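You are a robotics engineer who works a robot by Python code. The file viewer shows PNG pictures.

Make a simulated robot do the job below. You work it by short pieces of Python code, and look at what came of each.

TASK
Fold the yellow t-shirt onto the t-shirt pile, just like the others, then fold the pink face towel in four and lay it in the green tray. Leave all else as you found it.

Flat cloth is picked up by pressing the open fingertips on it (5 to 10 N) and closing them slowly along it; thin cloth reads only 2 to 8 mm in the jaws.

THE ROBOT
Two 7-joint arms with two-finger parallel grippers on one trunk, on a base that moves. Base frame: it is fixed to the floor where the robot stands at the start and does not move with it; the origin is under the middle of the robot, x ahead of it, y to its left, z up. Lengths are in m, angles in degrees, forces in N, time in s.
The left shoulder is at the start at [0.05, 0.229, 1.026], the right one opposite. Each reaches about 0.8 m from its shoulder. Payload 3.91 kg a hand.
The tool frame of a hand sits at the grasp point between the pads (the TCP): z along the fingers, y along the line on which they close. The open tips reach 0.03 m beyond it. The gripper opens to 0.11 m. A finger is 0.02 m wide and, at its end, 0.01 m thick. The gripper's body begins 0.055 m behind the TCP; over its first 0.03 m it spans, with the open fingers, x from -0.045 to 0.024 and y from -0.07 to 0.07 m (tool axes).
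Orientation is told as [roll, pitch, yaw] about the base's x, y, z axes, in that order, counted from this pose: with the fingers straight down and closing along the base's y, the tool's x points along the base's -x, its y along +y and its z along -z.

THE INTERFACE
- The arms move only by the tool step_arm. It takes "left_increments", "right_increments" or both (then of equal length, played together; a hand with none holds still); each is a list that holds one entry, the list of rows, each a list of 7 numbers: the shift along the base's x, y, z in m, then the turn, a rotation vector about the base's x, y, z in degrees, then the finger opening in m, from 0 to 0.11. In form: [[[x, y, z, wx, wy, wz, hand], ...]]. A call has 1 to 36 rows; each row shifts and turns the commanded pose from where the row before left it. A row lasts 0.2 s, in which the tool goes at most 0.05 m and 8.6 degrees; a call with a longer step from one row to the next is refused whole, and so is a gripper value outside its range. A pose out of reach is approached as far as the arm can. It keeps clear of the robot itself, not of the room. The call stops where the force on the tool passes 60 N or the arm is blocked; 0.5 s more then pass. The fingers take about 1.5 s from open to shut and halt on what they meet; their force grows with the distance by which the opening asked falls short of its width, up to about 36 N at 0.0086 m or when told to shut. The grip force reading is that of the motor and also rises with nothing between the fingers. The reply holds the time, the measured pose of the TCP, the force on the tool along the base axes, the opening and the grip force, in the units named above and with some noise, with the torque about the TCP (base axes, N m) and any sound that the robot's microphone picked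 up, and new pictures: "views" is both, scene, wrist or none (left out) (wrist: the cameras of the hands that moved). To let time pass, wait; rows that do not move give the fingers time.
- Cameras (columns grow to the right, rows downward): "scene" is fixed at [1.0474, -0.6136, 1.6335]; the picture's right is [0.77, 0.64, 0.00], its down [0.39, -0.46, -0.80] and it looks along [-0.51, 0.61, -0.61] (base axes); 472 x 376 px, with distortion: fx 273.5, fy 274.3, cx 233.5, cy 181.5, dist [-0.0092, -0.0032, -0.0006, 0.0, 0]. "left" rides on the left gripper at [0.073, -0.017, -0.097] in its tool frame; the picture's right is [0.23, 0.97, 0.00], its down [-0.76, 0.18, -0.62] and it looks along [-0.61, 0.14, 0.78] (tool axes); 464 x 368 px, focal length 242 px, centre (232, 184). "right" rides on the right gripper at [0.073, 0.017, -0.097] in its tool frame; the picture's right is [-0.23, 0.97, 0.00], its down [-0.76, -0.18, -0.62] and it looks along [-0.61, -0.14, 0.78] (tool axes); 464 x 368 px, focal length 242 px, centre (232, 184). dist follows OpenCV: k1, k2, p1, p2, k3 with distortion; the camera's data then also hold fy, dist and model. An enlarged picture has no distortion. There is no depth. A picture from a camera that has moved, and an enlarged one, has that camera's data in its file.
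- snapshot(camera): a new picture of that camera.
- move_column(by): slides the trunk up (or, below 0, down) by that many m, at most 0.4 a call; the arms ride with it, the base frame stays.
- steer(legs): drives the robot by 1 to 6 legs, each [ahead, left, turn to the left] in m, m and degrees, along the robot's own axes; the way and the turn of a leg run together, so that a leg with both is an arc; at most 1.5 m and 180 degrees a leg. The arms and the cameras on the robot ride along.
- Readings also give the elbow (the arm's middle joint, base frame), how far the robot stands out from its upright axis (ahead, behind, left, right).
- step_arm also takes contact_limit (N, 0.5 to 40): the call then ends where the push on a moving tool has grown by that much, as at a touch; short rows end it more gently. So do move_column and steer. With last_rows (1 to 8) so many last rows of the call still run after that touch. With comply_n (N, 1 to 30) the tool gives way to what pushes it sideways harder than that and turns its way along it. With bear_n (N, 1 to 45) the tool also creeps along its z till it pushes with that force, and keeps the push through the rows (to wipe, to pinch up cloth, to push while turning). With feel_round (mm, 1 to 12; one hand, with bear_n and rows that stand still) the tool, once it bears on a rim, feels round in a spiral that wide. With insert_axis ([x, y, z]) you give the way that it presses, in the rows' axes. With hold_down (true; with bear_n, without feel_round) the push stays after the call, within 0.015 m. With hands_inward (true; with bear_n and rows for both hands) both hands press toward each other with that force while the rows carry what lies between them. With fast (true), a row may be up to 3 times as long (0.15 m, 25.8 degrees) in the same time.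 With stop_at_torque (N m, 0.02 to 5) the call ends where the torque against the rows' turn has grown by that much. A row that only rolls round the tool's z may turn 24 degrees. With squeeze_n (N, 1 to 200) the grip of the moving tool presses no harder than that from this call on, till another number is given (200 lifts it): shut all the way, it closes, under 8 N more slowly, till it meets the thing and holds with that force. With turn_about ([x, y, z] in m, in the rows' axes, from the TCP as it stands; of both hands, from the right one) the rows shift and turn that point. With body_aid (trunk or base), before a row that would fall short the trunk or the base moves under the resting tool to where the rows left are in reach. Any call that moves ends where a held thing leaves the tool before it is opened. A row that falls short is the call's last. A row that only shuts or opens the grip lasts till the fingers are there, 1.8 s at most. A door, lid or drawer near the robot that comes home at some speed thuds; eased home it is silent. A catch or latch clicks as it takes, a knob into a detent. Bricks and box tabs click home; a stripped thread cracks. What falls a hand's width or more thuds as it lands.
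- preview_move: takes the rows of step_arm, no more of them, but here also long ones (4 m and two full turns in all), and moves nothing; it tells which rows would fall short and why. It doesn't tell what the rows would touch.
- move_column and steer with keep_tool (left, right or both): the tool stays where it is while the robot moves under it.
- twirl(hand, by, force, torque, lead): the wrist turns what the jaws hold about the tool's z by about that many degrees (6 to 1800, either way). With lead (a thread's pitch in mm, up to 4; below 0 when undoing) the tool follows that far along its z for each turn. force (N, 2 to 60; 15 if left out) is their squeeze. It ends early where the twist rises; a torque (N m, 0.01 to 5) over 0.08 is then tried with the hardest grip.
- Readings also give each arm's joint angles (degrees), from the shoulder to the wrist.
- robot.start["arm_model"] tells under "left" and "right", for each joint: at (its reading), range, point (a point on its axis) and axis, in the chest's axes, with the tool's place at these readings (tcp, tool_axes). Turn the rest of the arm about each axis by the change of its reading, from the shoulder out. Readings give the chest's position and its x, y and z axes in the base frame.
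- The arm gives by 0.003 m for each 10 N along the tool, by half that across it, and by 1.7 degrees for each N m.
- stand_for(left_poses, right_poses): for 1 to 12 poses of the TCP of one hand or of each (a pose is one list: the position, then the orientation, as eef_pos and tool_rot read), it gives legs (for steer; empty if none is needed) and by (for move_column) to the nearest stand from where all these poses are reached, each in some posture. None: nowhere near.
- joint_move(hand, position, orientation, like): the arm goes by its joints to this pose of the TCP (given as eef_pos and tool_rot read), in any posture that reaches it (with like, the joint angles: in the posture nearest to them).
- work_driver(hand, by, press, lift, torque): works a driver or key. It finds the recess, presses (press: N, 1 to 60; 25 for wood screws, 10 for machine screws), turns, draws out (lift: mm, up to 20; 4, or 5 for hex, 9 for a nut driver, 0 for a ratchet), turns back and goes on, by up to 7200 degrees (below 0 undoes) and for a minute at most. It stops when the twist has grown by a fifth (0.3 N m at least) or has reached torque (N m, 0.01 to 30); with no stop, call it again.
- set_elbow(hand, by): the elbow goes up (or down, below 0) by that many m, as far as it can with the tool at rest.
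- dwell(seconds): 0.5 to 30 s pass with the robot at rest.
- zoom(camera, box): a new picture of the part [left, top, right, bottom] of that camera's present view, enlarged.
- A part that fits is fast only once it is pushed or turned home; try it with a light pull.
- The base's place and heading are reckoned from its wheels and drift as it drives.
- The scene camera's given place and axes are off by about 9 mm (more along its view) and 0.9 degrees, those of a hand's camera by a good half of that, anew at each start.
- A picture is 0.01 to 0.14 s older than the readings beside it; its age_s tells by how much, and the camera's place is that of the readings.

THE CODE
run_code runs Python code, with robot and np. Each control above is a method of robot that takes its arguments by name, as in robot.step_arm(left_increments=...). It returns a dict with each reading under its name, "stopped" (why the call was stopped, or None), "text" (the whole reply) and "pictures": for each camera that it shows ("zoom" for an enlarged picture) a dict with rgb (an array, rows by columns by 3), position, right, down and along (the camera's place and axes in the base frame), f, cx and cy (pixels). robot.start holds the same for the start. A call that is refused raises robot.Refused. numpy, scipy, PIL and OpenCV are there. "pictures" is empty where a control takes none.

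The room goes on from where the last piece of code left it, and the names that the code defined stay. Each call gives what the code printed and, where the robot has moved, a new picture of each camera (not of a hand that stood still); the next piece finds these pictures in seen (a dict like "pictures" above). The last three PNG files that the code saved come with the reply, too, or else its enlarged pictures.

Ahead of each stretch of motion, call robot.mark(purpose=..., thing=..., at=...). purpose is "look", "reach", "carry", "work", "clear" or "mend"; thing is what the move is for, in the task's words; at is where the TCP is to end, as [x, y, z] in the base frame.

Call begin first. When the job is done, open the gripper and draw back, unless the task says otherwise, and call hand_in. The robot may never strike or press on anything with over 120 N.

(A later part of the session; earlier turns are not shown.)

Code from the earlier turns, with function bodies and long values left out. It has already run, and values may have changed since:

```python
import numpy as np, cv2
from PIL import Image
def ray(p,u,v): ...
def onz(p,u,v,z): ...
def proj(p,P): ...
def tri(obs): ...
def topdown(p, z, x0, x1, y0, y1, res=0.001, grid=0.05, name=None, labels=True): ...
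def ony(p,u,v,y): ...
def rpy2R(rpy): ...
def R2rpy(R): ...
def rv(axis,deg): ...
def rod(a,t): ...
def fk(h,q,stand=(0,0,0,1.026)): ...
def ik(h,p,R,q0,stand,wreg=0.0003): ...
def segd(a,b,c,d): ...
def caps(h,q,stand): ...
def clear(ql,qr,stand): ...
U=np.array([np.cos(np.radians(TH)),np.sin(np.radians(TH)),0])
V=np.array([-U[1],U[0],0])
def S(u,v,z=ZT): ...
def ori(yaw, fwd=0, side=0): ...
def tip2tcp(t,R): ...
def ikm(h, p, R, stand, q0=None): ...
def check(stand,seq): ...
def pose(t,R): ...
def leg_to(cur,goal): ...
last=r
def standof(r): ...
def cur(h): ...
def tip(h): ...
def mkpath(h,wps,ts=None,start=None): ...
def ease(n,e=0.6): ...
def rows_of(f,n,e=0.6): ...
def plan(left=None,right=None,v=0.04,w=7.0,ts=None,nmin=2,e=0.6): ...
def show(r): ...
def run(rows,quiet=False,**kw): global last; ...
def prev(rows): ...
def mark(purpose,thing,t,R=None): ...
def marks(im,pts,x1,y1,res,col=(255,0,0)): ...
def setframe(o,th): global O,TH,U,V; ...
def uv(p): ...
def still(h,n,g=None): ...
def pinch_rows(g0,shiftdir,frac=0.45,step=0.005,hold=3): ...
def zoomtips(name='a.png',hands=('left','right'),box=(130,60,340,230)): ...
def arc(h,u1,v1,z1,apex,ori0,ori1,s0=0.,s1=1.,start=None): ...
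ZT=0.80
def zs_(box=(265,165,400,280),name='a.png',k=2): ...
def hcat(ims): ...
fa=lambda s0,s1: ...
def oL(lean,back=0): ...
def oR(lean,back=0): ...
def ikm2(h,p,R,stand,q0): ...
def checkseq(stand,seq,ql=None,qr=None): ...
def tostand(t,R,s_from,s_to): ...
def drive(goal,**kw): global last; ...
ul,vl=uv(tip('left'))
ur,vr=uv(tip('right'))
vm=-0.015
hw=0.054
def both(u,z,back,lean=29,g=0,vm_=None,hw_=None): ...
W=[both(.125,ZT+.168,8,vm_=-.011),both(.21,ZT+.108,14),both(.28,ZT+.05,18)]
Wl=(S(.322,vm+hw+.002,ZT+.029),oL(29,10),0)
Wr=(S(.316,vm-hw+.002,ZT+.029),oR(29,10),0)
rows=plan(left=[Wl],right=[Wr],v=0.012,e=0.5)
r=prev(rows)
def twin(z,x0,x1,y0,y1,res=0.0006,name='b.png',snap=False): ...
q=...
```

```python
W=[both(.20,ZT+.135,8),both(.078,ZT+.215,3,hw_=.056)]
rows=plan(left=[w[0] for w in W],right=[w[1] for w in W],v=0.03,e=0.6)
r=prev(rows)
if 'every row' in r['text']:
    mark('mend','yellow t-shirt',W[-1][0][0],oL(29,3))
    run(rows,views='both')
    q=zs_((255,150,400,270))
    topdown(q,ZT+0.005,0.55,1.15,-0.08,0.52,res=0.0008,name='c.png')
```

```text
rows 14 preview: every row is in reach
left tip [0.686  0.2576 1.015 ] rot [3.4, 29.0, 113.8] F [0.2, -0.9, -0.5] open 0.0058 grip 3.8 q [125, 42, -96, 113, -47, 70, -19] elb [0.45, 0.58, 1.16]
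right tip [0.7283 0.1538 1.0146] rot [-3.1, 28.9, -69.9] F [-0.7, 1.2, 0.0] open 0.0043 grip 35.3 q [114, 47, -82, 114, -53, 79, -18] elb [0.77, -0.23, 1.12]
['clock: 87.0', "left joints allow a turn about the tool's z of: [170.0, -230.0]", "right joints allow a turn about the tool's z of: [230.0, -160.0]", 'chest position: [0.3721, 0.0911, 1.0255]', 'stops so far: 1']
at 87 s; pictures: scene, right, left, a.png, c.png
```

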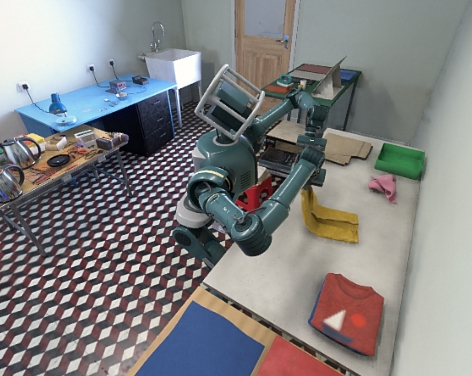

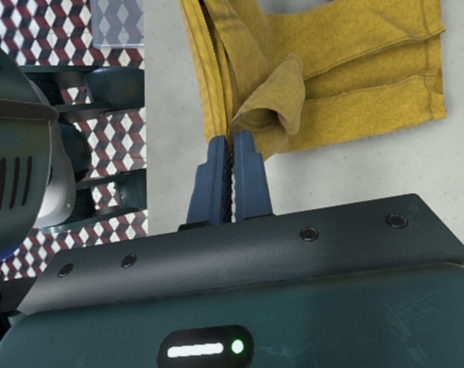

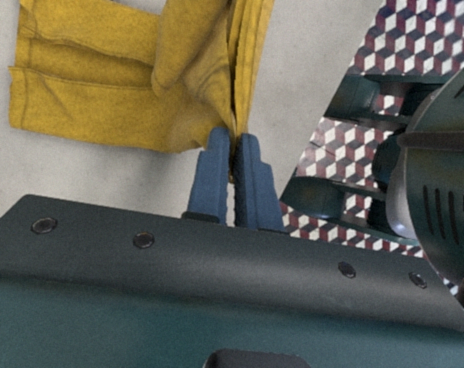

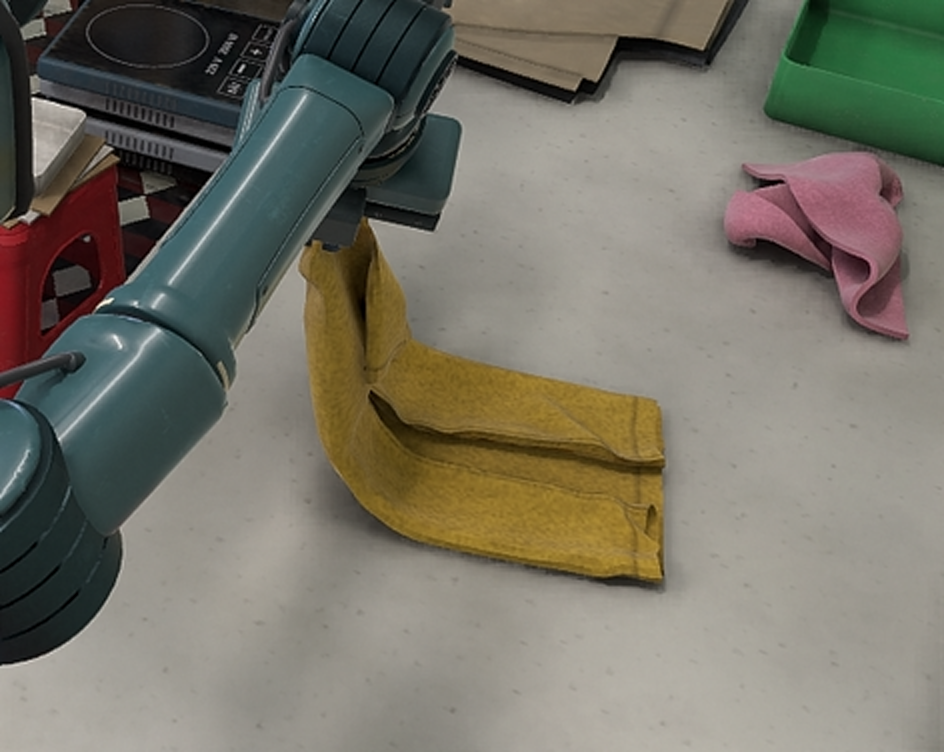

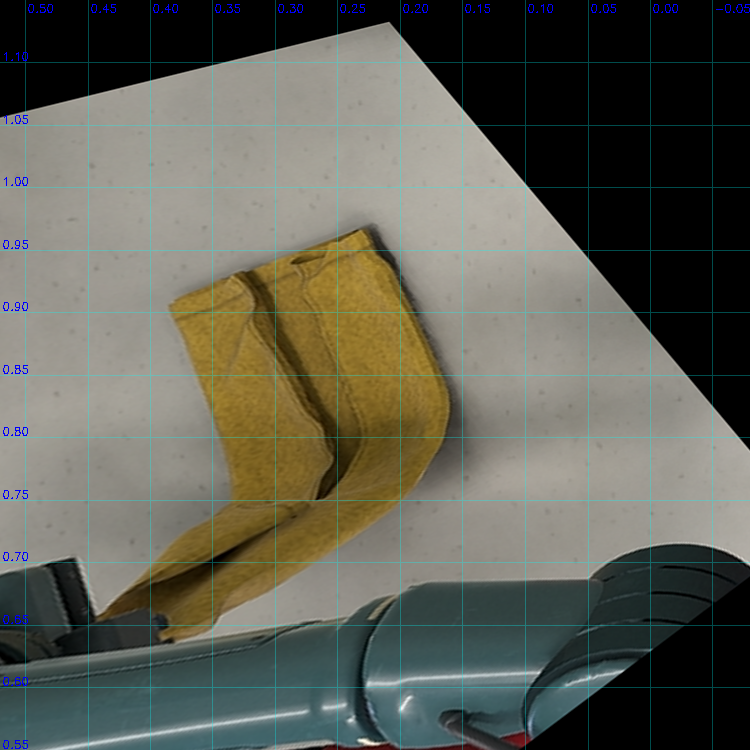

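```python
a=robot.zoom(camera='right',box=[170,0,380,170])['pictures']['zoom']['rgb']; b=robot.zoom(camera='left',box=[80,0,290,170])['pictures']['zoom']['rgb']
Image.fromarray(hcat([a,b])).save('b.png')
q=zs_((285,175,355,240),'a.png')
```

```text
at 88 s; pictures: b.png, a.png
```

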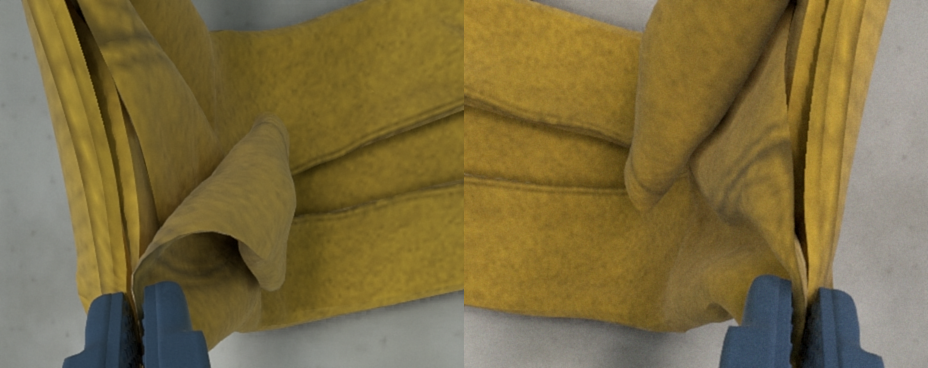

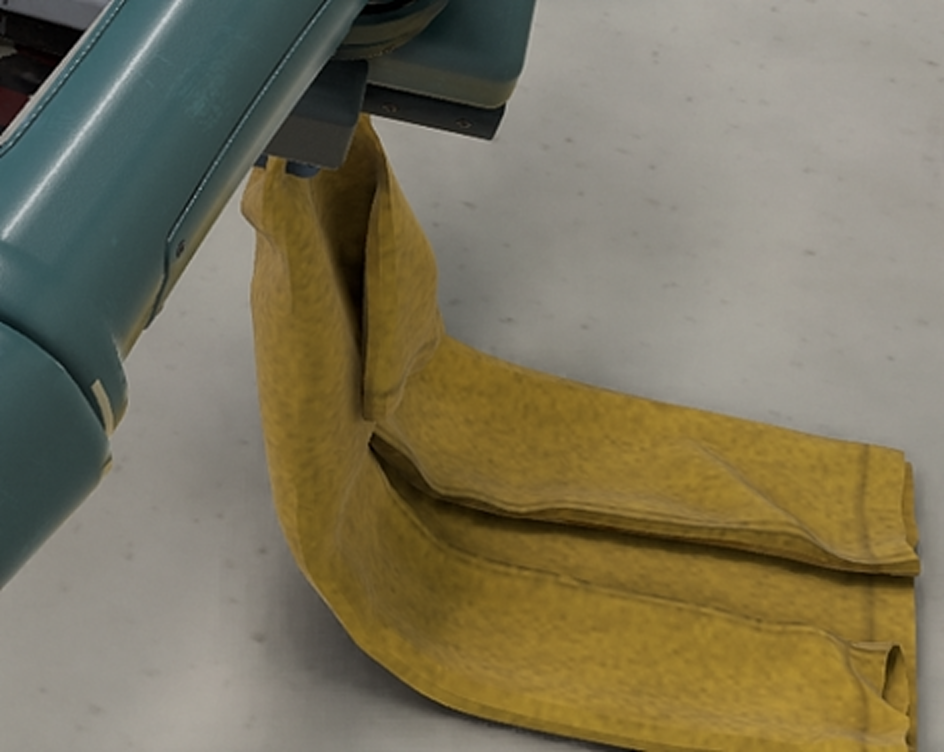

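```python
vm=-0.014;hw=0.056
W=[both(.14,ZT+.198,8),both(.225,ZT+.138,15),both(.283,ZT+.065,20)]
rows=plan(left=[w[0] for w in W],right=[w[1] for w in W],v=0.026,e=0.5)
r=prev(rows)
if 'every row' in r['text']:
    mark('work','yellow t-shirt',S(.30,vm+hw,ZT+.03),oL(29,18))
    run(rows,views='both')
    q=zs_((275,165,400,270))
    twin(ZT+.012,0.7,1.06,0.12,0.44)
```

```text
rows 14 preview: every row is in reach
left tip [0.8771 0.3345 0.8648] rot [22.6, 27.2, 122.8] F [0.2, -1.2, -0.6] open 0.0043 grip 35.9 q [96, 14, -100, 45, -45, 89, -55] elb [0.6, 0.49, 1.05]
right tip [0.9192 0.231  0.8651] rot [-22.2, 27.2, -78.3] F [-0.8, 0.9, 0.3] open 0.0043 grip 36.1 q [92, 17, -90, 45, -54, 94, -56] elb [0.81, -0.06, 1.04]
['clock: 91.0', "left joints allow a turn about the tool's z of: [120.0, -240.0]", "right joints allow a turn about the tool's z of: [240.0, -120.0]", 'chest position: [0.3719, 0.091, 1.026]', 'stops so far: 1']
at 91 s; pictures: scene, right, left, a.png, b.png
```

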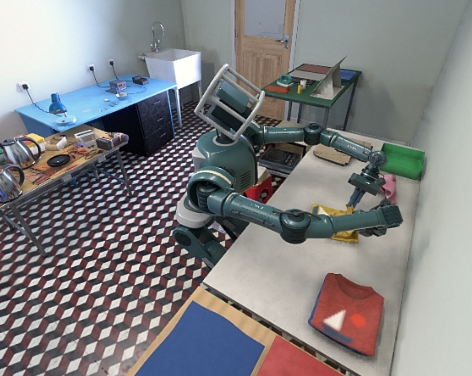

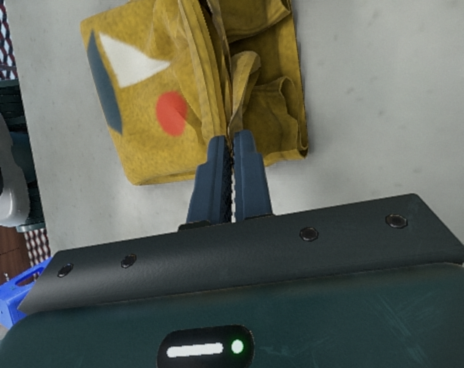

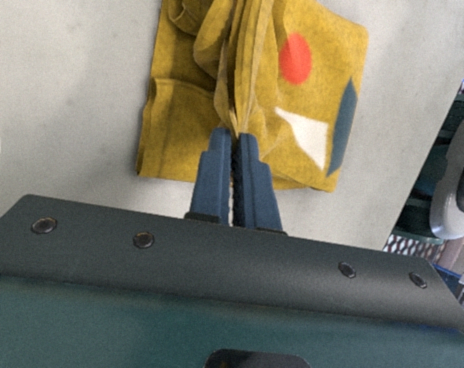

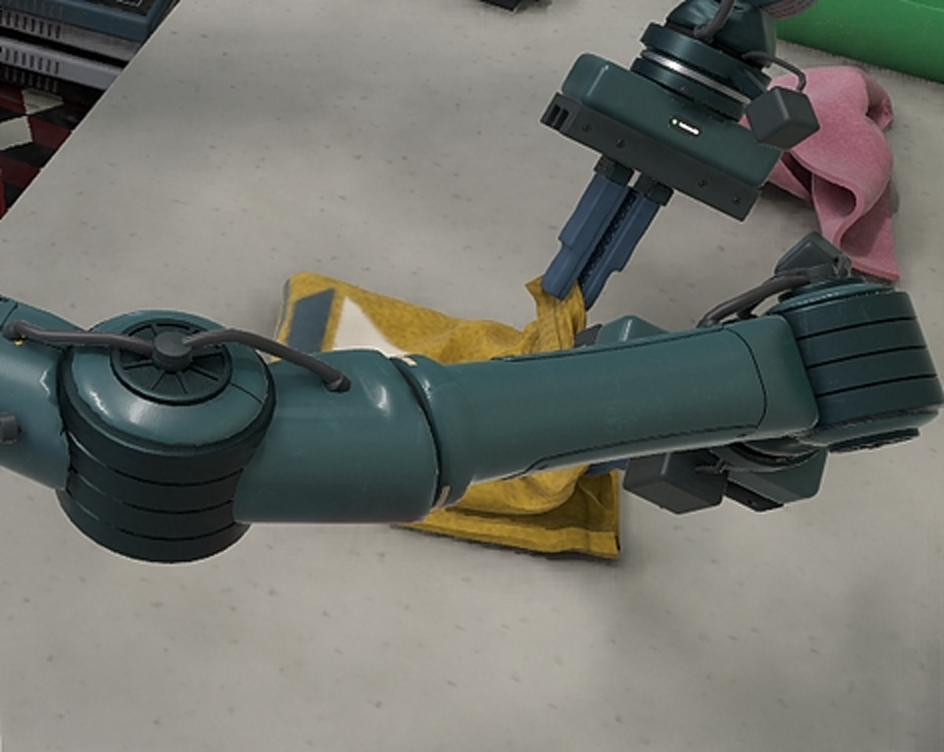

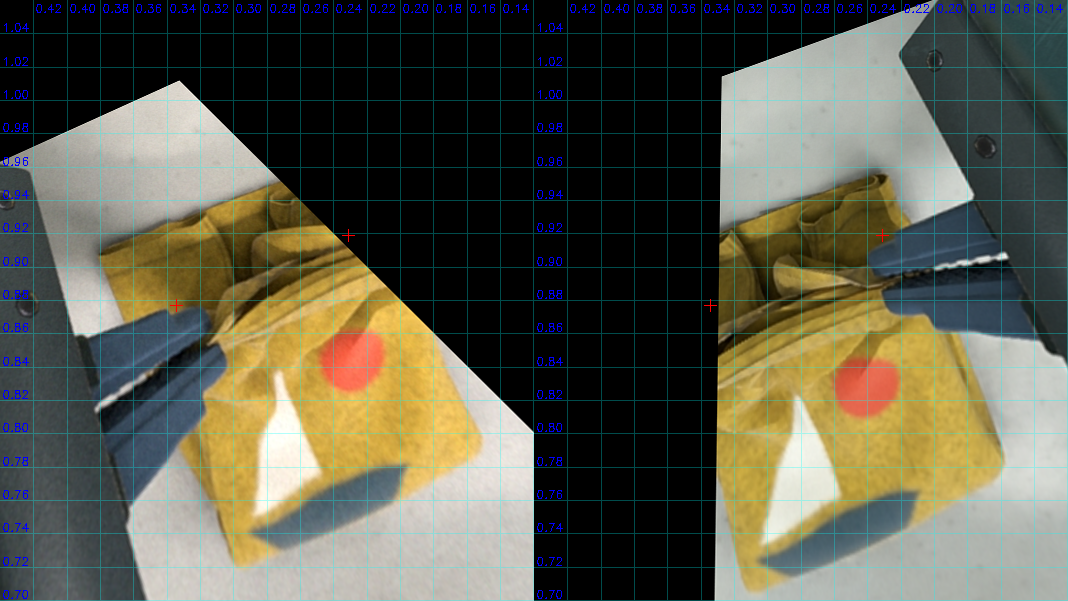

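```python
Wl=(S(.316,vm+hw,ZT+.027),oL(29,14),0); Wr=(S(.311,vm-hw,ZT+.027),oR(29,14),0)
rows=plan(left=[Wl],right=[Wr],v=0.012,e=0.5)
r=prev(rows)
if 'every row' in r['text']:
    run(rows,views='both')
    q=zs_((275,165,400,270))
    twin(ZT+.015,0.7,1.06,0.12,0.44)
```

```text
rows 5 preview: every row is in reach
left tip [0.9075 0.3479 0.8261] rot [16.2, 28.2, 119.5] F [0.3, -1.6, -0.1] open 0.0043 grip 35.7 q [92, 9, -100, 35, -48, 86, -64] elb [0.61, 0.46, 1.03]
right tip [0.9454 0.2419 0.8269] rot [-16.4, 28.0, -75.7] F [-1.0, 1.2, 1.1] open 0.0043 grip 36.0 q [89, 13, -91, 38, -58, 89, -63] elb [0.81, -0.04, 1.02]
['clock: 94.7', "left joints allow a turn about the tool's z of: [110.0, -240.0]", "right joints allow a turn about the tool's z of: [240.0, -110.0]", 'chest position: [0.372, 0.0909, 1.026]', 'stops so far: 1']
at 95 s; pictures: scene, right, left, a.png, b.png
```

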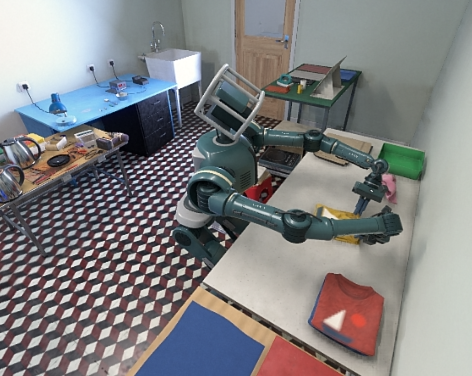

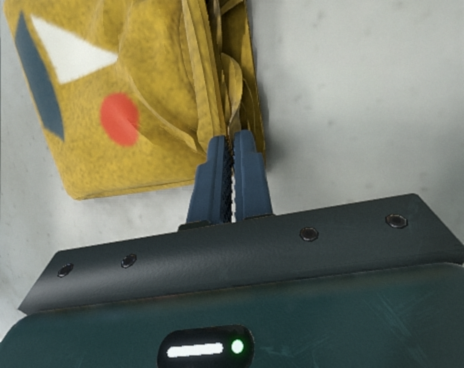

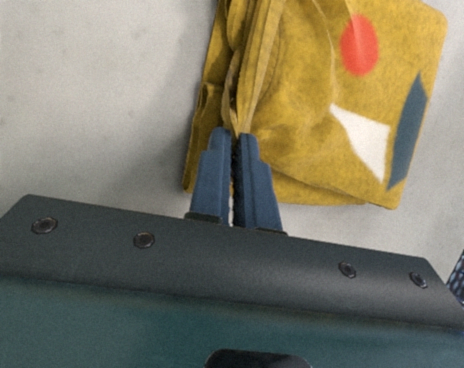

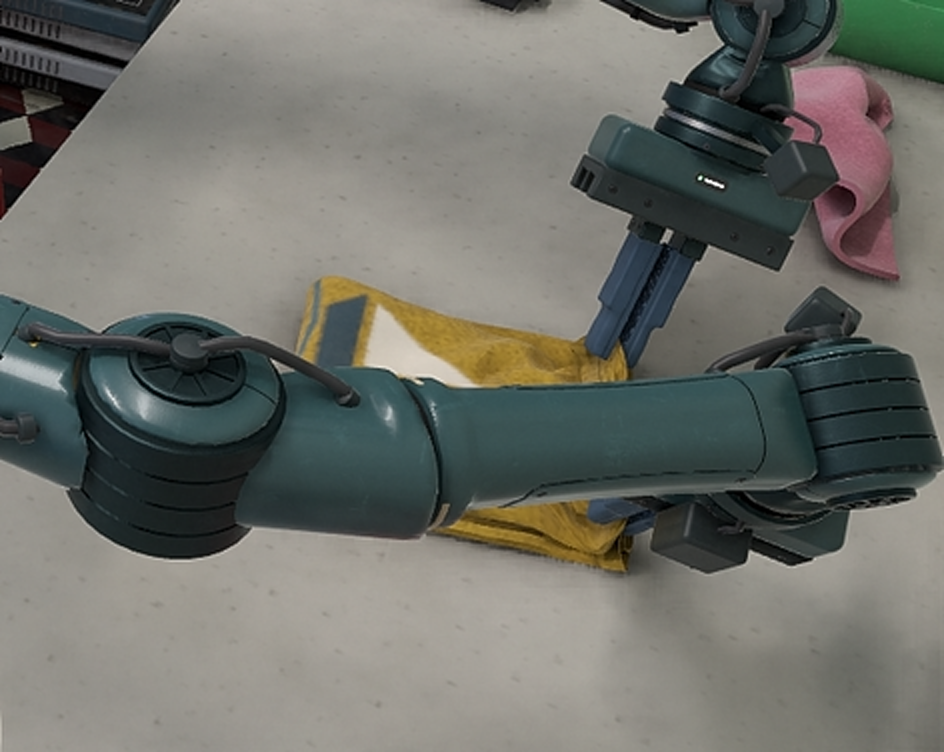

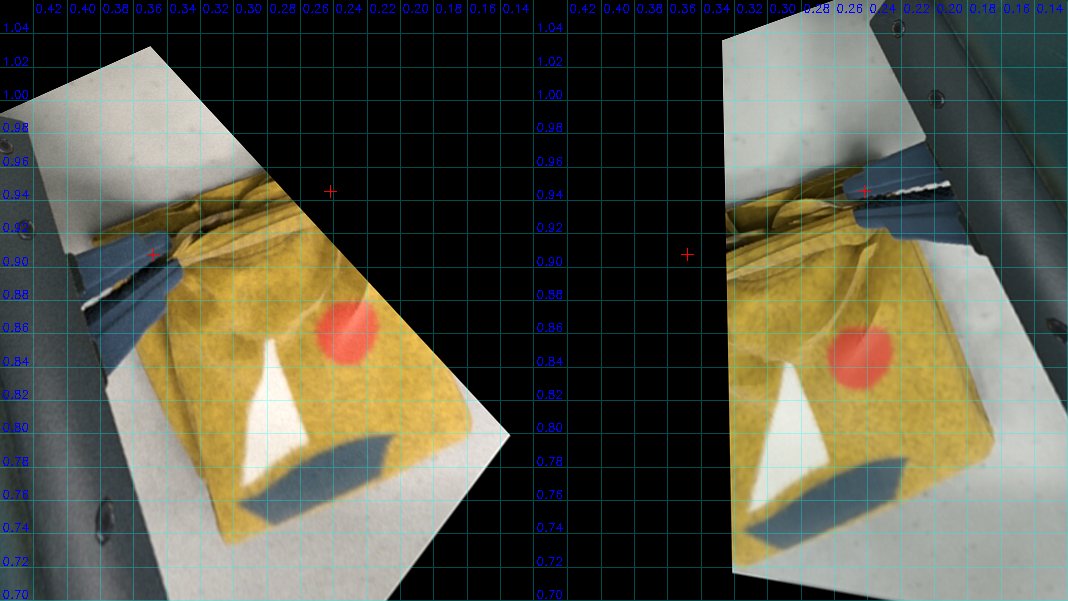

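```python
mark('clear','yellow t-shirt',S(.32,vm+hw,ZT+.032),oL(29,0))
rows=plan(left=[(S(.317,vm+hw,ZT+.030),oL(29,8),0.018),(S(.319,vm+hw,ZT+.033),oL(29,0),0.036)],right=[(S(.312,vm-hw,ZT+.030),oR(29,8),0.018),(S(.314,vm-hw,ZT+.033),oR(29,0),0.036)],ts=np.array([0,.5,1]),w=5,nmin=5,e=0.1)
run(rows,views='both')
q=zs_((305,190,385,255))
zoomtips('b.png',box=(60,0,330,230))
```

```text
left tip [0.91   0.3486 0.8337] rot [-0.3, 28.8, 111.9] F [0.0, 0.3, -0.2] open 0.0364 grip 0.0 q [97, 20, -105, 60, -54, 66, -58] elb [0.58, 0.51, 1.06]
right tip [0.947  0.2425 0.8332] rot [-0.1, 29.3, -68.2] F [0.3, -0.4, 0.1] open 0.0356 grip 0.0 q [91, 25, -92, 62, -64, 72, -58] elb [0.81, -0.1, 1.03]
['clock: 96.3', "left joints allow a turn about the tool's z of: [120.0, -250.0]", "right joints allow a turn about the tool's z of: [250.0, -110.0]", 'chest position: [0.3721, 0.0911, 1.0261]', 'stops so far: 1']
at 96 s; pictures: scene, right, left, a.png, b.png
```

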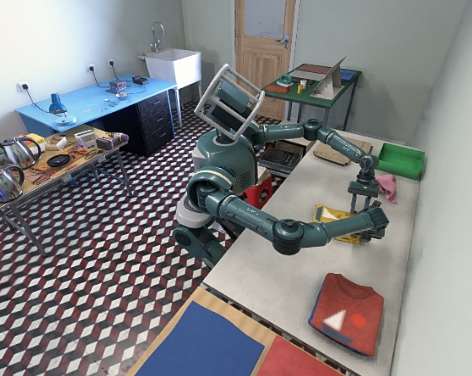

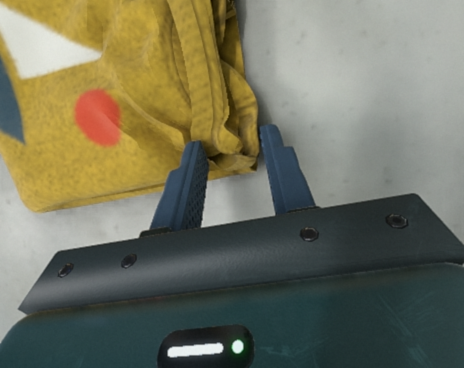

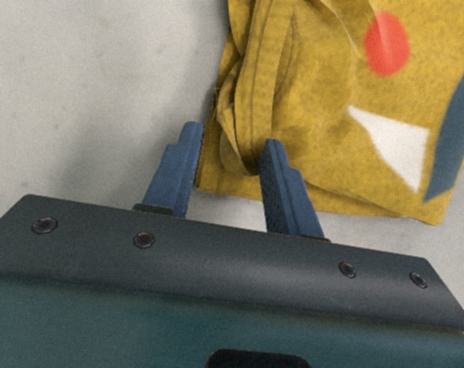

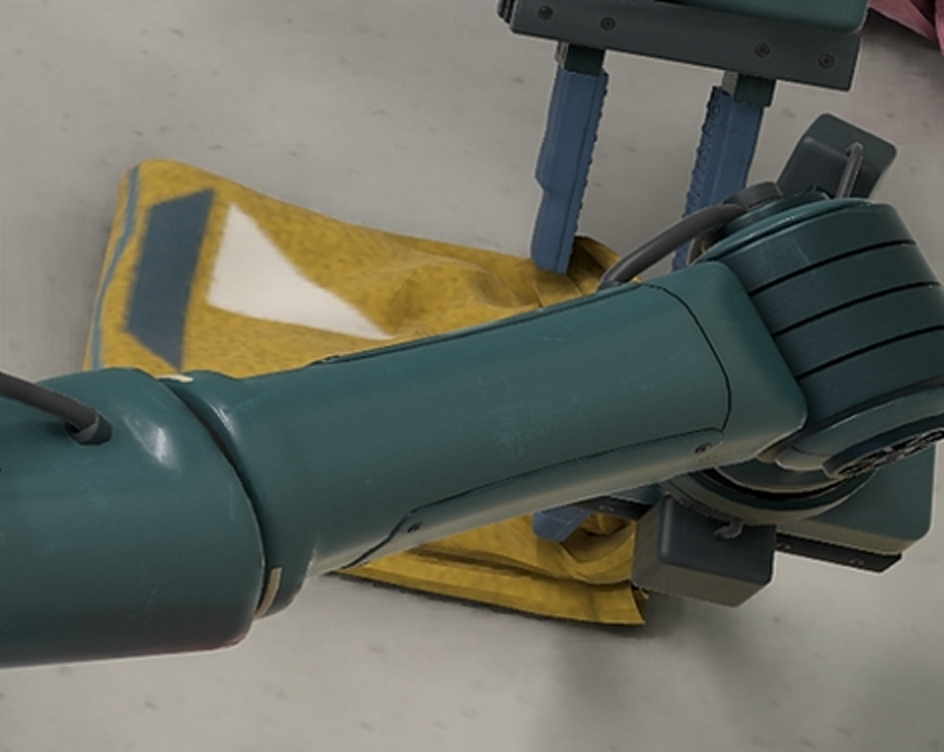

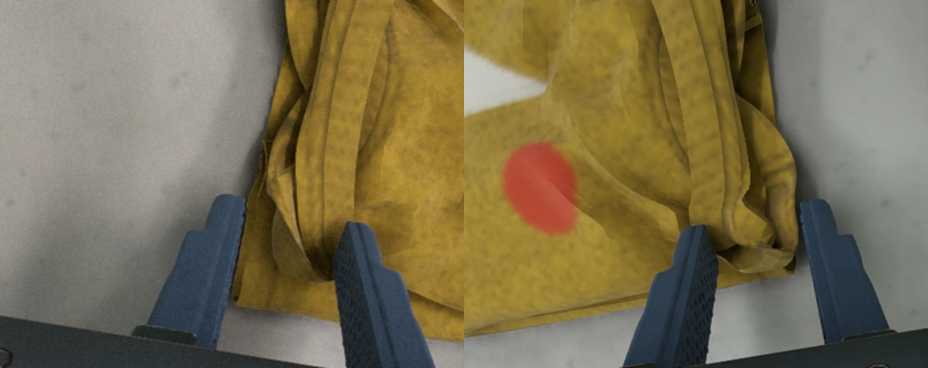

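```python
pl=last['pictures']['left'];pr=last['pictures']['right']
print(tri([(pl,349,108),(pr,103,52)])); print(tri([(pl,386,43),(pr,98,117)]))
def toolpt(h,x,y,z):
    t,R=cur(h); return t+R@np.array([x,y,z-0.03])
for h,p in (('left',pl),('right',pr)):
    g=last[h+'_opening']/2
    print(h,[proj(p,toolpt(h,x,s*g,0.03)).round(0) for s in (-1,1) for x in (-0.008,0.008)])
```

```text
(array([0.86190003, 0.28642163, 0.83328535]), [0.0017719802282614042, 0.0017719802282614057])
(array([0.86850799, 0.24879079, 0.84149072]), [0.0027058219668703192, 0.0027058219668703557])
left [array([201., 155.]), array([205., 132.]), array([258., 166.]), array([266., 144.])]
right [array([208., 167.]), array([200., 145.]), array([263., 156.]), array([259., 133.])]
at 96 s; pictures: none, as the robot has not moved
```

```python
mark('work','yellow t-shirt',S(.37,vm+hw,ZT+.034),oL(29,-10))
rows=plan(left=[(S(.335,vm+hw-.002,ZT+.035),oL(29,-6),0.036),(S(.371,vm+hw-.002,ZT+.033),oL(29,-12),0.036)],right=[(S(.330,vm-hw+.002,ZT+.035),oR(29,-6),0.036),(S(.366,vm-hw+.002,ZT+.033),oR(29,-12),0.036)],ts=np.array([0,.35,1]),v=0.009,w=5,e=0.2)
r=prev(rows)
if 'every row' in r['text']:
    run(rows,views='both')
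    q=zs_((305,190,385,255))
    twin(ZT+.02,0.7,1.06,0.12,0.44)
```

```text
rows 7 preview: every row is in reach
left tip [0.959  0.3661 0.8333] rot [-13.7, 28.2, 105.4] F [-0.2, 0.7, -0.2] open 0.0364 grip 0.1 q [96, 18, -104, 54, -59, 58, -64] elb [0.59, 0.5, 1.05]
right tip [0.9936 0.2642 0.8331] rot [14.0, 28.2, -61.2] F [-0.2, -0.4, 0.3] open 0.0356 grip 0.1 q [90, 22, -92, 57, -70, 64, -64] elb [0.81, -0.09, 1.03]
['clock: 98.2', "left joints allow a turn about the tool's z of: [110.0, -250.0]", "right joints allow a turn about the tool's z of: [260.0, -110.0]", 'chest position: [0.372, 0.091, 1.0261]', 'stops so far: 1']
at 98 s; pictures: scene, right, left, a.png, b.png
```

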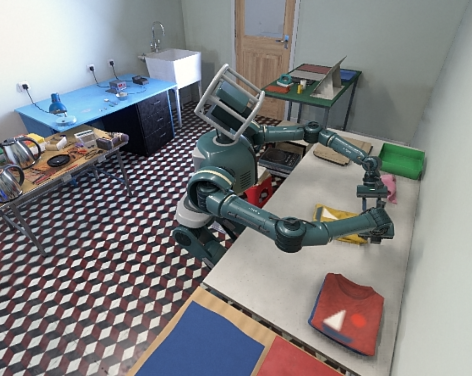

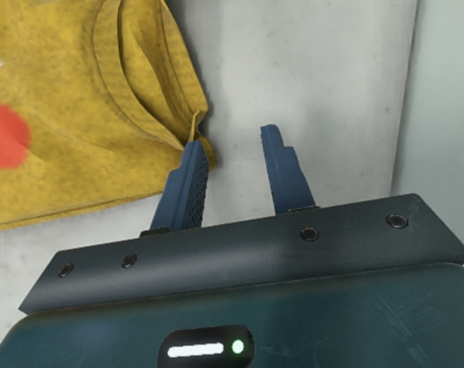

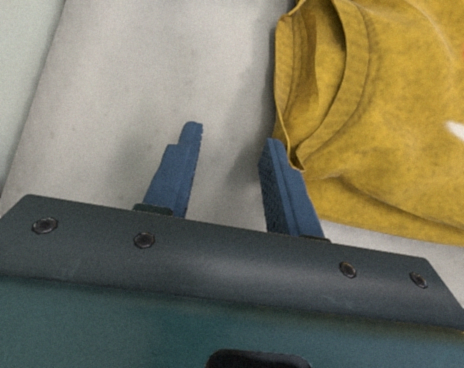

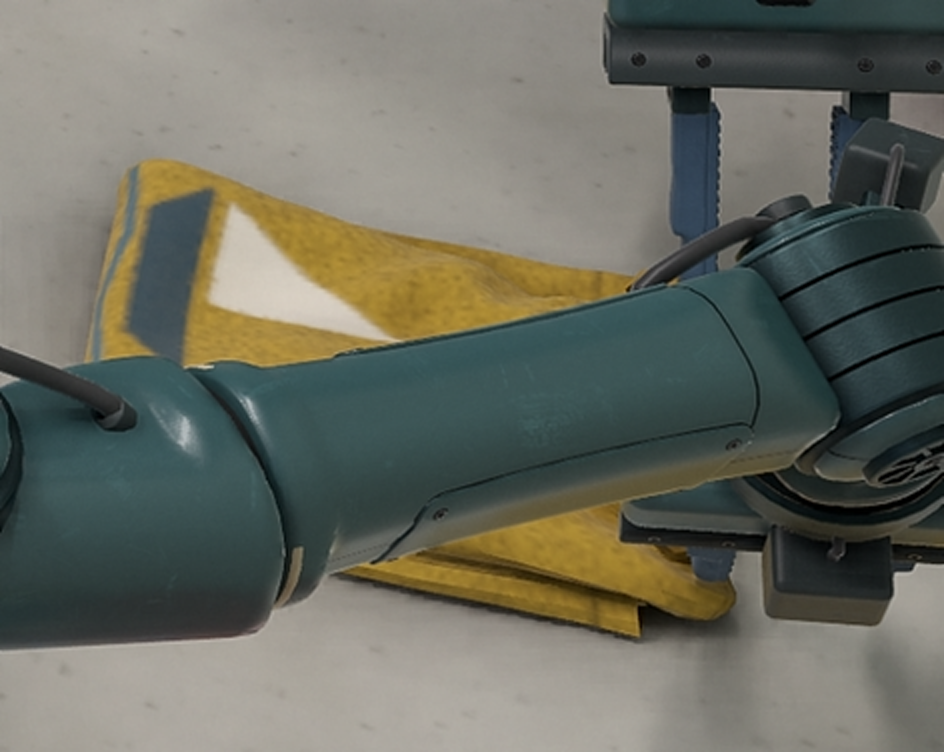

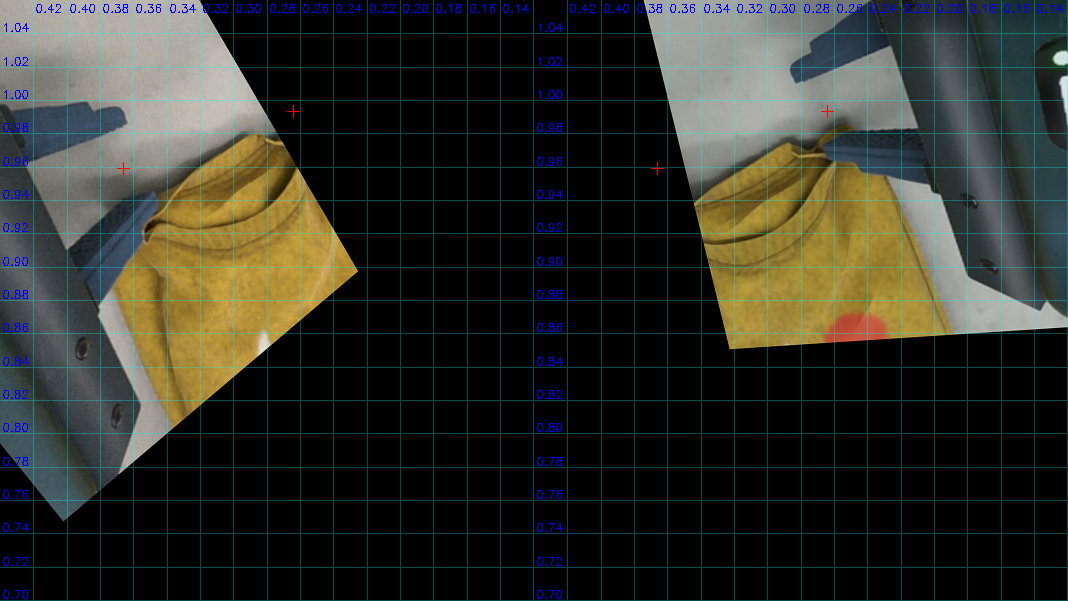

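```python
tl=tip('left');tr=tip('right')
rows=plan(left=[(tl+0.012*U+[0,0,0.012],oL(29,-12),0.036),(tl+0.02*V+[0,0,0.06],oL(27,-10),0.036),(np.array([0.80,0.50,0.93]),ori(95,-15,0),0.04)],
          right=[(tr+0.012*U+[0,0,0.012],oR(29,-12),0.036),(tr-0.015*U+[0,0,0.05],oR(24,-12),0.038),(S(.165,-.018,ZT+.07),oR(0,-8),0.04)],ts=np.array([0,.12,.38,1]),v=0.032,e=0.4)
r=prev(rows)
if 'every row' in r['text']:
    mark('reach','yellow t-shirt',S(.165,-.018,ZT+.07),oR(0,-8))
    run(rows,views='both')
    q=zs_((300,190,385,255))
    topdown(q,ZT+0.02,0.7,1.06,0.12,0.44,res=0.0005,grid=0.02,name='c.png')
    pr=last['pictures']['right']
    a=topdown(pr,ZT+.015,0.7,1.0,0.12,0.42,res=0.0005,grid=0.02); marks(a,[tip('right')],1.0,0.42,0.0005); Image.fromarray(a).save('b.png')
```

```text
rows 13 preview: every row is in reach
left tip [0.7992 0.4995 0.9295] rot [0.0, 15.3, 95.2] F [0.0, 0.4, -0.4] open 0.0392 grip 0.1 q [112, 38, -106, 68, -58, 91, -77] elb [0.5, 0.57, 1.12]
right tip [0.7911 0.2345 0.87  ] rot [8.0, 0.0, -68.2] F [0.3, -0.1, 0.1] open 0.0385 grip 0.1 q [112, 18, -104, 100, -78, 78, -11] elb [0.79, -0.07, 1.13]
['clock: 101.4', "left joints allow a turn about the tool's z of: [100.0, -260.0]", "right joints allow a turn about the tool's z of: [210.0, -160.0]", 'chest position: [0.372, 0.0911, 1.0262]', 'stops so far: 1']
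at 101 s; pictures: scene, right, left, a.png, c.png, b.png
```

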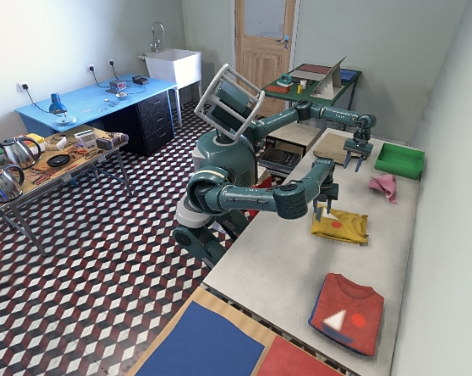

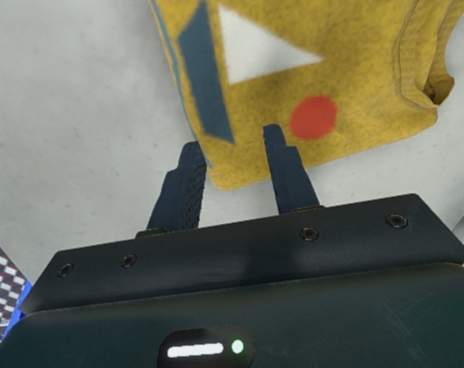

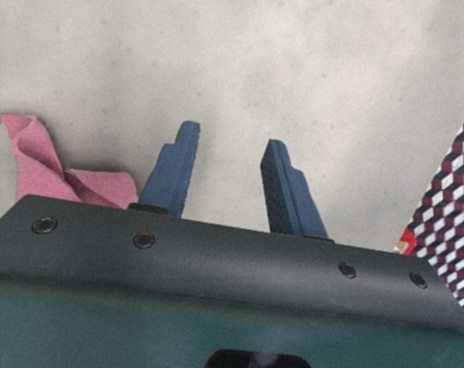

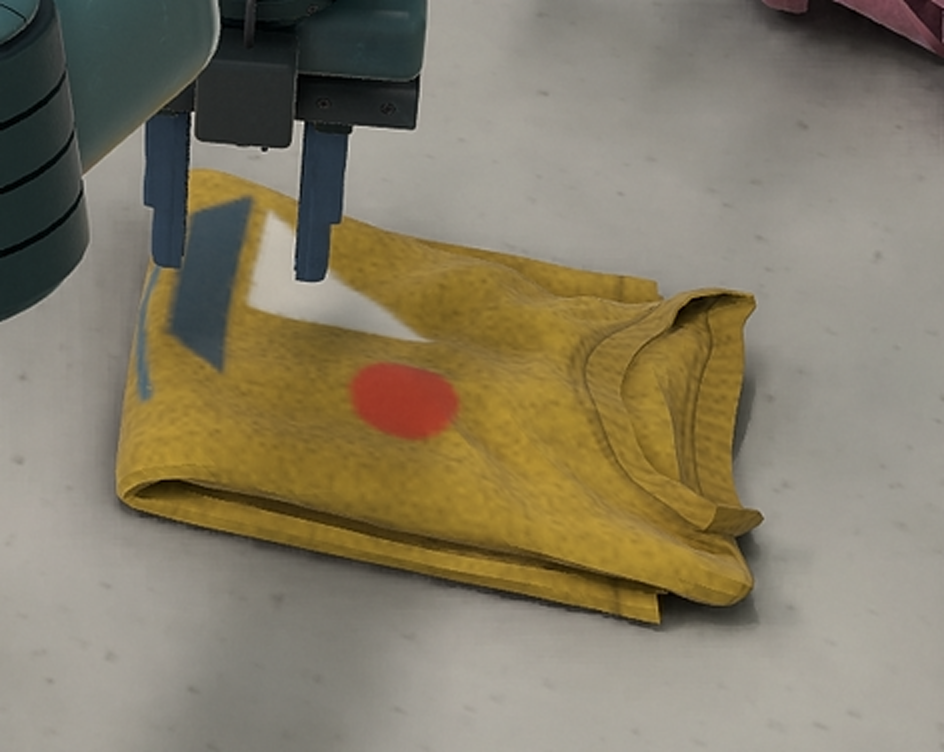

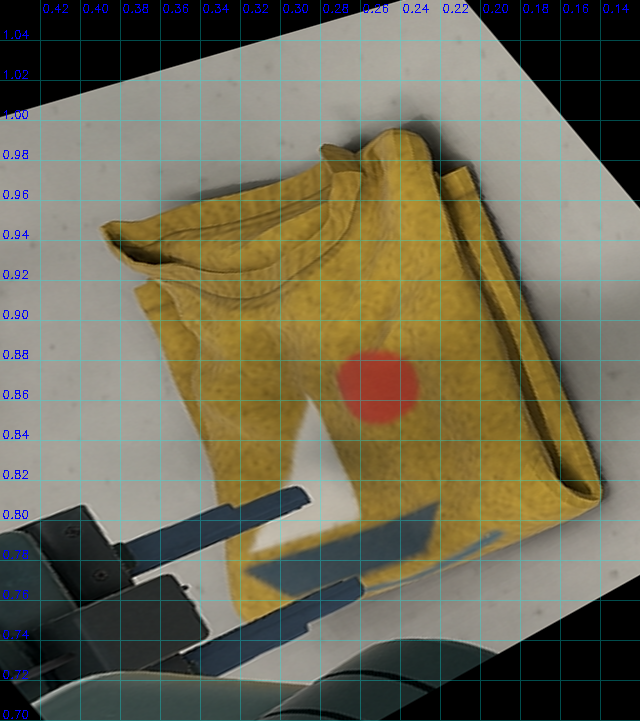

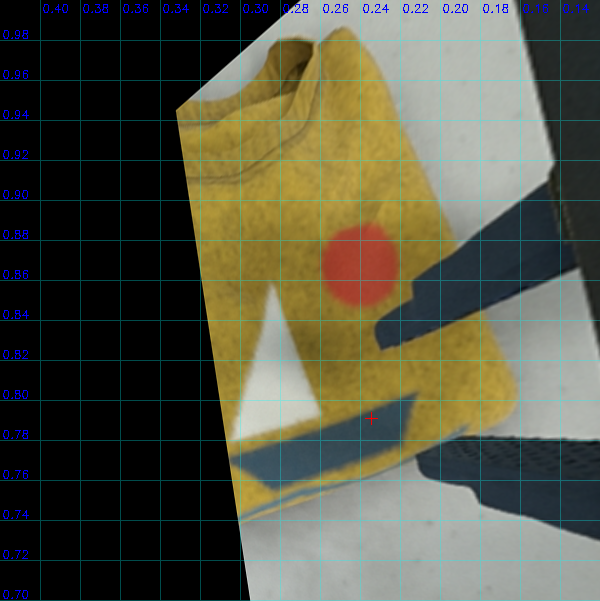

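```python
setframe((0.630,0.190),22.0)
Rg=ori(21-90,0,9)
mark('reach','yellow t-shirt',S(.161,-.004,ZT+.01),Rg)
rows=plan(right=[(S(.160,-.004,ZT+.035),Rg,0.044),(S(.160,-.004,ZT+.0135),Rg,0.044)],v=0.016)
run(rows,contact_limit=6,views='none')
run({'right':still('right',4)},bear_n=9,views='both')
q=zs_((300,190,360,245))
zoomtips('b.png',hands=('right',),box=(100,20,370,230))
```

```text
left tip [0.7993 0.4994 0.9294] rot [0.0, 15.3, 95.3] F [0.2, 0.1, -0.4] open 0.0392 grip 0.1 q [112, 38, -106, 68, -58, 91, -77] elb [0.5, 0.57, 1.12]
right tip [0.7799 0.2467 0.8133] rot [9.0, -0.1, -68.8] F [0.3, -0.3, 0.6] open 0.0418 grip 0.5 q [107, 14, -108, 101, -85, 73, -5] elb [0.8, -0.05, 1.11]
['clock: 104.7', "right joints allow a turn about the tool's z of: [180.0, -160.0]", 'chest position: [0.372, 0.091, 1.0262]', 'stops so far: 1']
left tip [0.7993 0.4992 0.9297] rot [-0.1, 15.3, 95.2] F [0.0, 0.3, -0.1] open 0.0392 grip 0.1 q [112, 38, -106, 68, -58, 91, -77] elb [0.5, 0.57, 1.12]
right tip [0.7808 0.2479 0.8069] rot [9.3, -0.1, -68.9] F [1.1, -0.5, 6.6] open 0.0418 grip 0.1 q [106, 14, -109, 101, -86, 72, -4] elb [0.8, -0.05, 1.11]
['clock: 105.8', "right joints allow a turn about the tool's z of: [180.0, -160.0]", 'chest position: [0.3718, 0.0909, 1.0264]', 'stops so far: 1']
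at 106 s; pictures: scene, right, a.png, b.png
```

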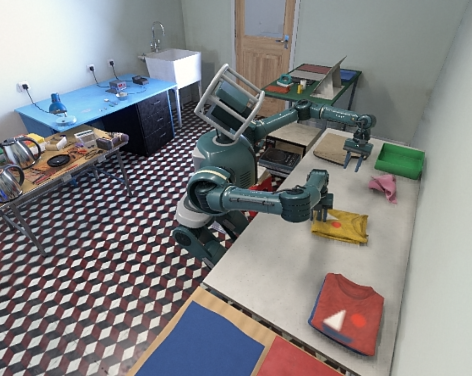

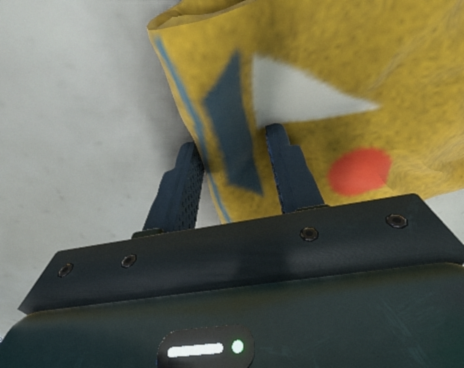

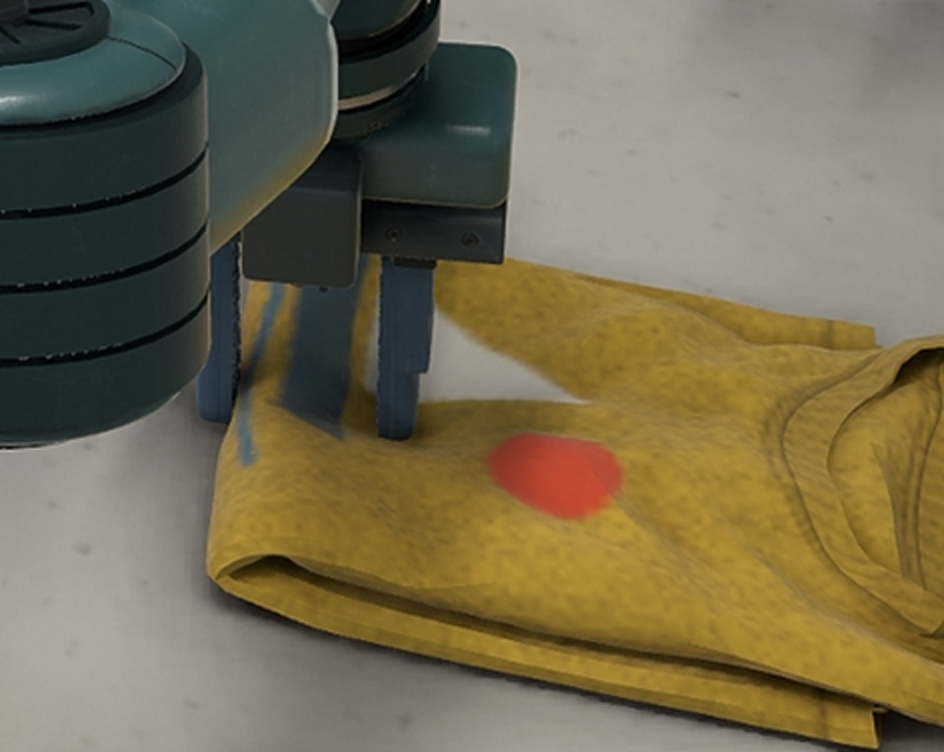

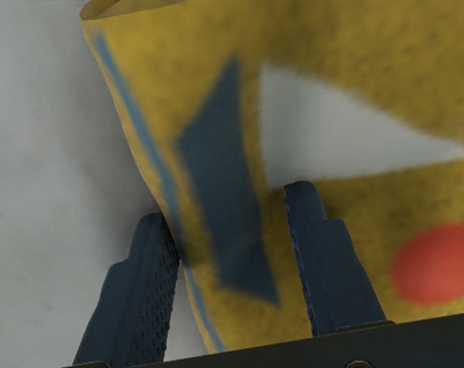

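```python
mark('work','yellow t-shirt',tip('right')+0.014*U,Rg)
run({'right':pinch_rows(0.042,U,frac=0.33,step=0.007)},bear_n=9,views='both')
q=zs_((300,190,360,245))
zoomtips('b.png',hands=('right',),box=(100,20,370,230))
```

```text
left tip [0.799  0.4991 0.9299] rot [-0.1, 15.3, 95.2] F [0.2, 0.0, -0.5] open 0.0392 grip 0.1 q [112, 38, -106, 68, -58, 91, -77] elb [0.5, 0.57, 1.12]
right tip [0.7919 0.2533 0.8074] rot [9.3, 0.4, -68.7] F [-1.6, -1.5, 8.9] open 0.0086 grip 36.2 q [106, 14, -108, 98, -86, 72, -7] elb [0.8, -0.05, 1.1]
['clock: 108.3', "right joints allow a turn about the tool's z of: [180.0, -160.0]", 'chest position: [0.3715, 0.0908, 1.0261]', 'stops so far: 1']
at 109 s; pictures: scene, right, a.png, b.png
```

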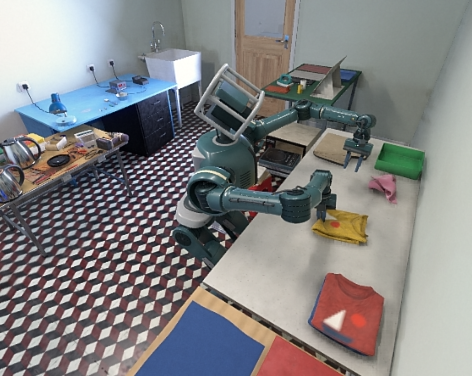

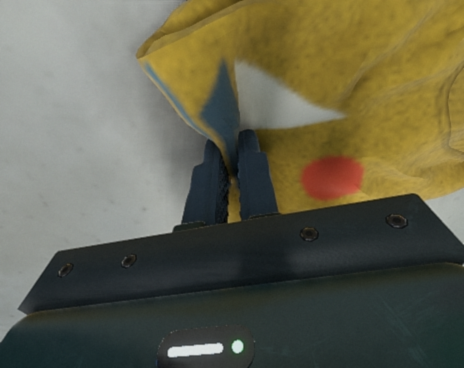

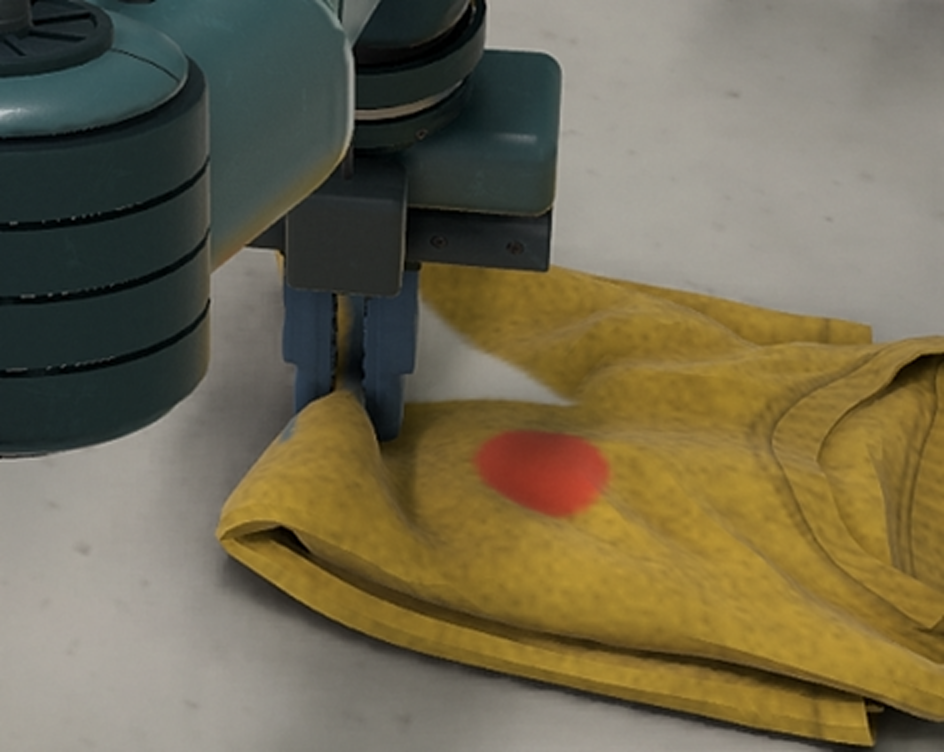

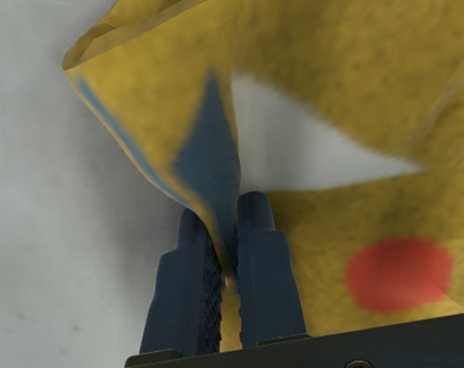

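```python
y0=-68.8
WP=[(np.array([0.800,0.245,0.86]),ori(y0+4,0,26),0),
    (np.array([0.865,0.185,0.90]),ori(y0+32,0,40),0),
    (np.array([0.965,0.135,0.915]),ori(y0+62,0,40),0),
    (np.array([1.012,0.06,0.925]),ori(y0+77,0,40),0),
    (np.array([1.035,-0.07,0.905]),ori(y0+77.4,0,40),0),
    (np.array([1.045,-0.125,0.85]),ori(y0+77.4,0,42),0)]
r=prev(plan(right=WP,v=0.028))
rows=plan(right=WP[:4],v=0.024,w=6,e=0.5)
if 'every row' in r['text']:
    mark('carry','yellow t-shirt',WP[-1][0],WP[-1][1])
    run(rows,views='both')
    q=zs_((295,210,400,320))
    topdown(q,ZT+0.01,0.8,1.2,-0.15,0.42,res=0.0007,grid=0.05,name='c.png')
```

```text
rows 33 preview: right hand would fall short: row 31, 32, 33 (row 31: joint 7 at its end (1 is at the shoulder); short by 0.014 m and 0.0 degrees; another posture of the arm reaches the last pose; with body_aid the robot looks for a place from which the rows are in reach)
at 109 s; pictures: scene
```

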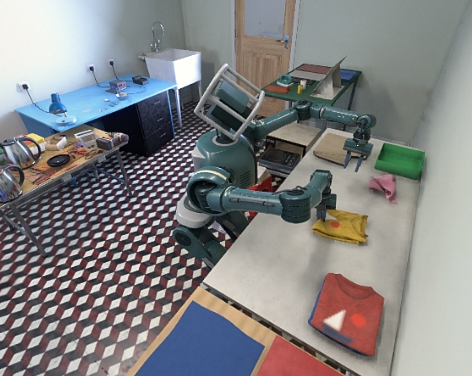

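```python
st=standof(last); qr=np.array(last['right_joint angles'])
for fwd,side in [(0,42),(0,30),(0,20),(10,40),(10,30),(15,35),(20,40)]:
    R=ori(8.6,fwd,side)
    q_,e,m=ikm('right',tip2tcp(np.array([1.045,-0.125,0.85]),R),R,st,np.array([95,30,-90,60,-70,80,-150.]))
    WP2=WP[:3]+[(WP[3][0],ori(8,fwd*0.5,min(40,side+5)),0),(WP[4][0],ori(8.6,fwd*.9,side),0),(WP[5][0],R,0)]
    rr=plan(right=WP2,v=0.035)
    print(fwd,side,q_.round(0),round(e,4),round(m),fk('right',q_,st)[2][3].round(2),robot.preview_move(right_increments=[rr['right']])['text'][:110])
```

```text
0 42 [  61.   51.  -25.   48.  -90.  105. -171.] 0.01 1 [ 0.76 -0.26  0.95] right hand would fall short: row 26, 27, 28 (row 26: joint 7 at its end (1 is at the shoulder); short by 0.007
0 30 [  70.   53.  -42.   50.  -90.  103. -171.] 0.0028 1 [ 0.77 -0.26  0.97] right hand would fall short: row 28 (row 28: joint 7 at its end (1 is at the shoulder); short by 0.007 m and 0
0 20 [  79.   55.  -60.   53.  -88.   99. -169.] 0.0 3 [ 0.77 -0.26  1.  ] every row is in reach
10 40 [  54.   56.  -22.   59.  -87.   95. -170.] 0.0 2 [ 0.74 -0.28  0.93] every row is in reach
10 30 [  63.   61.  -41.   64.  -85.   90. -167.] 0.0 5 [ 0.74 -0.3   0.97] every row is in reach
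15 35 [  54.   64.  -33.   68.  -82.   84. -166.] 0.0 6 [ 0.72 -0.31  0.95] every row is in reach
20 40 [  42.   64.  -20.   72.  -82.   80. -165.] 0.0 7 [ 0.7  -0.32  0.93] every row is in reach
at 109 s; pictures: scene
```

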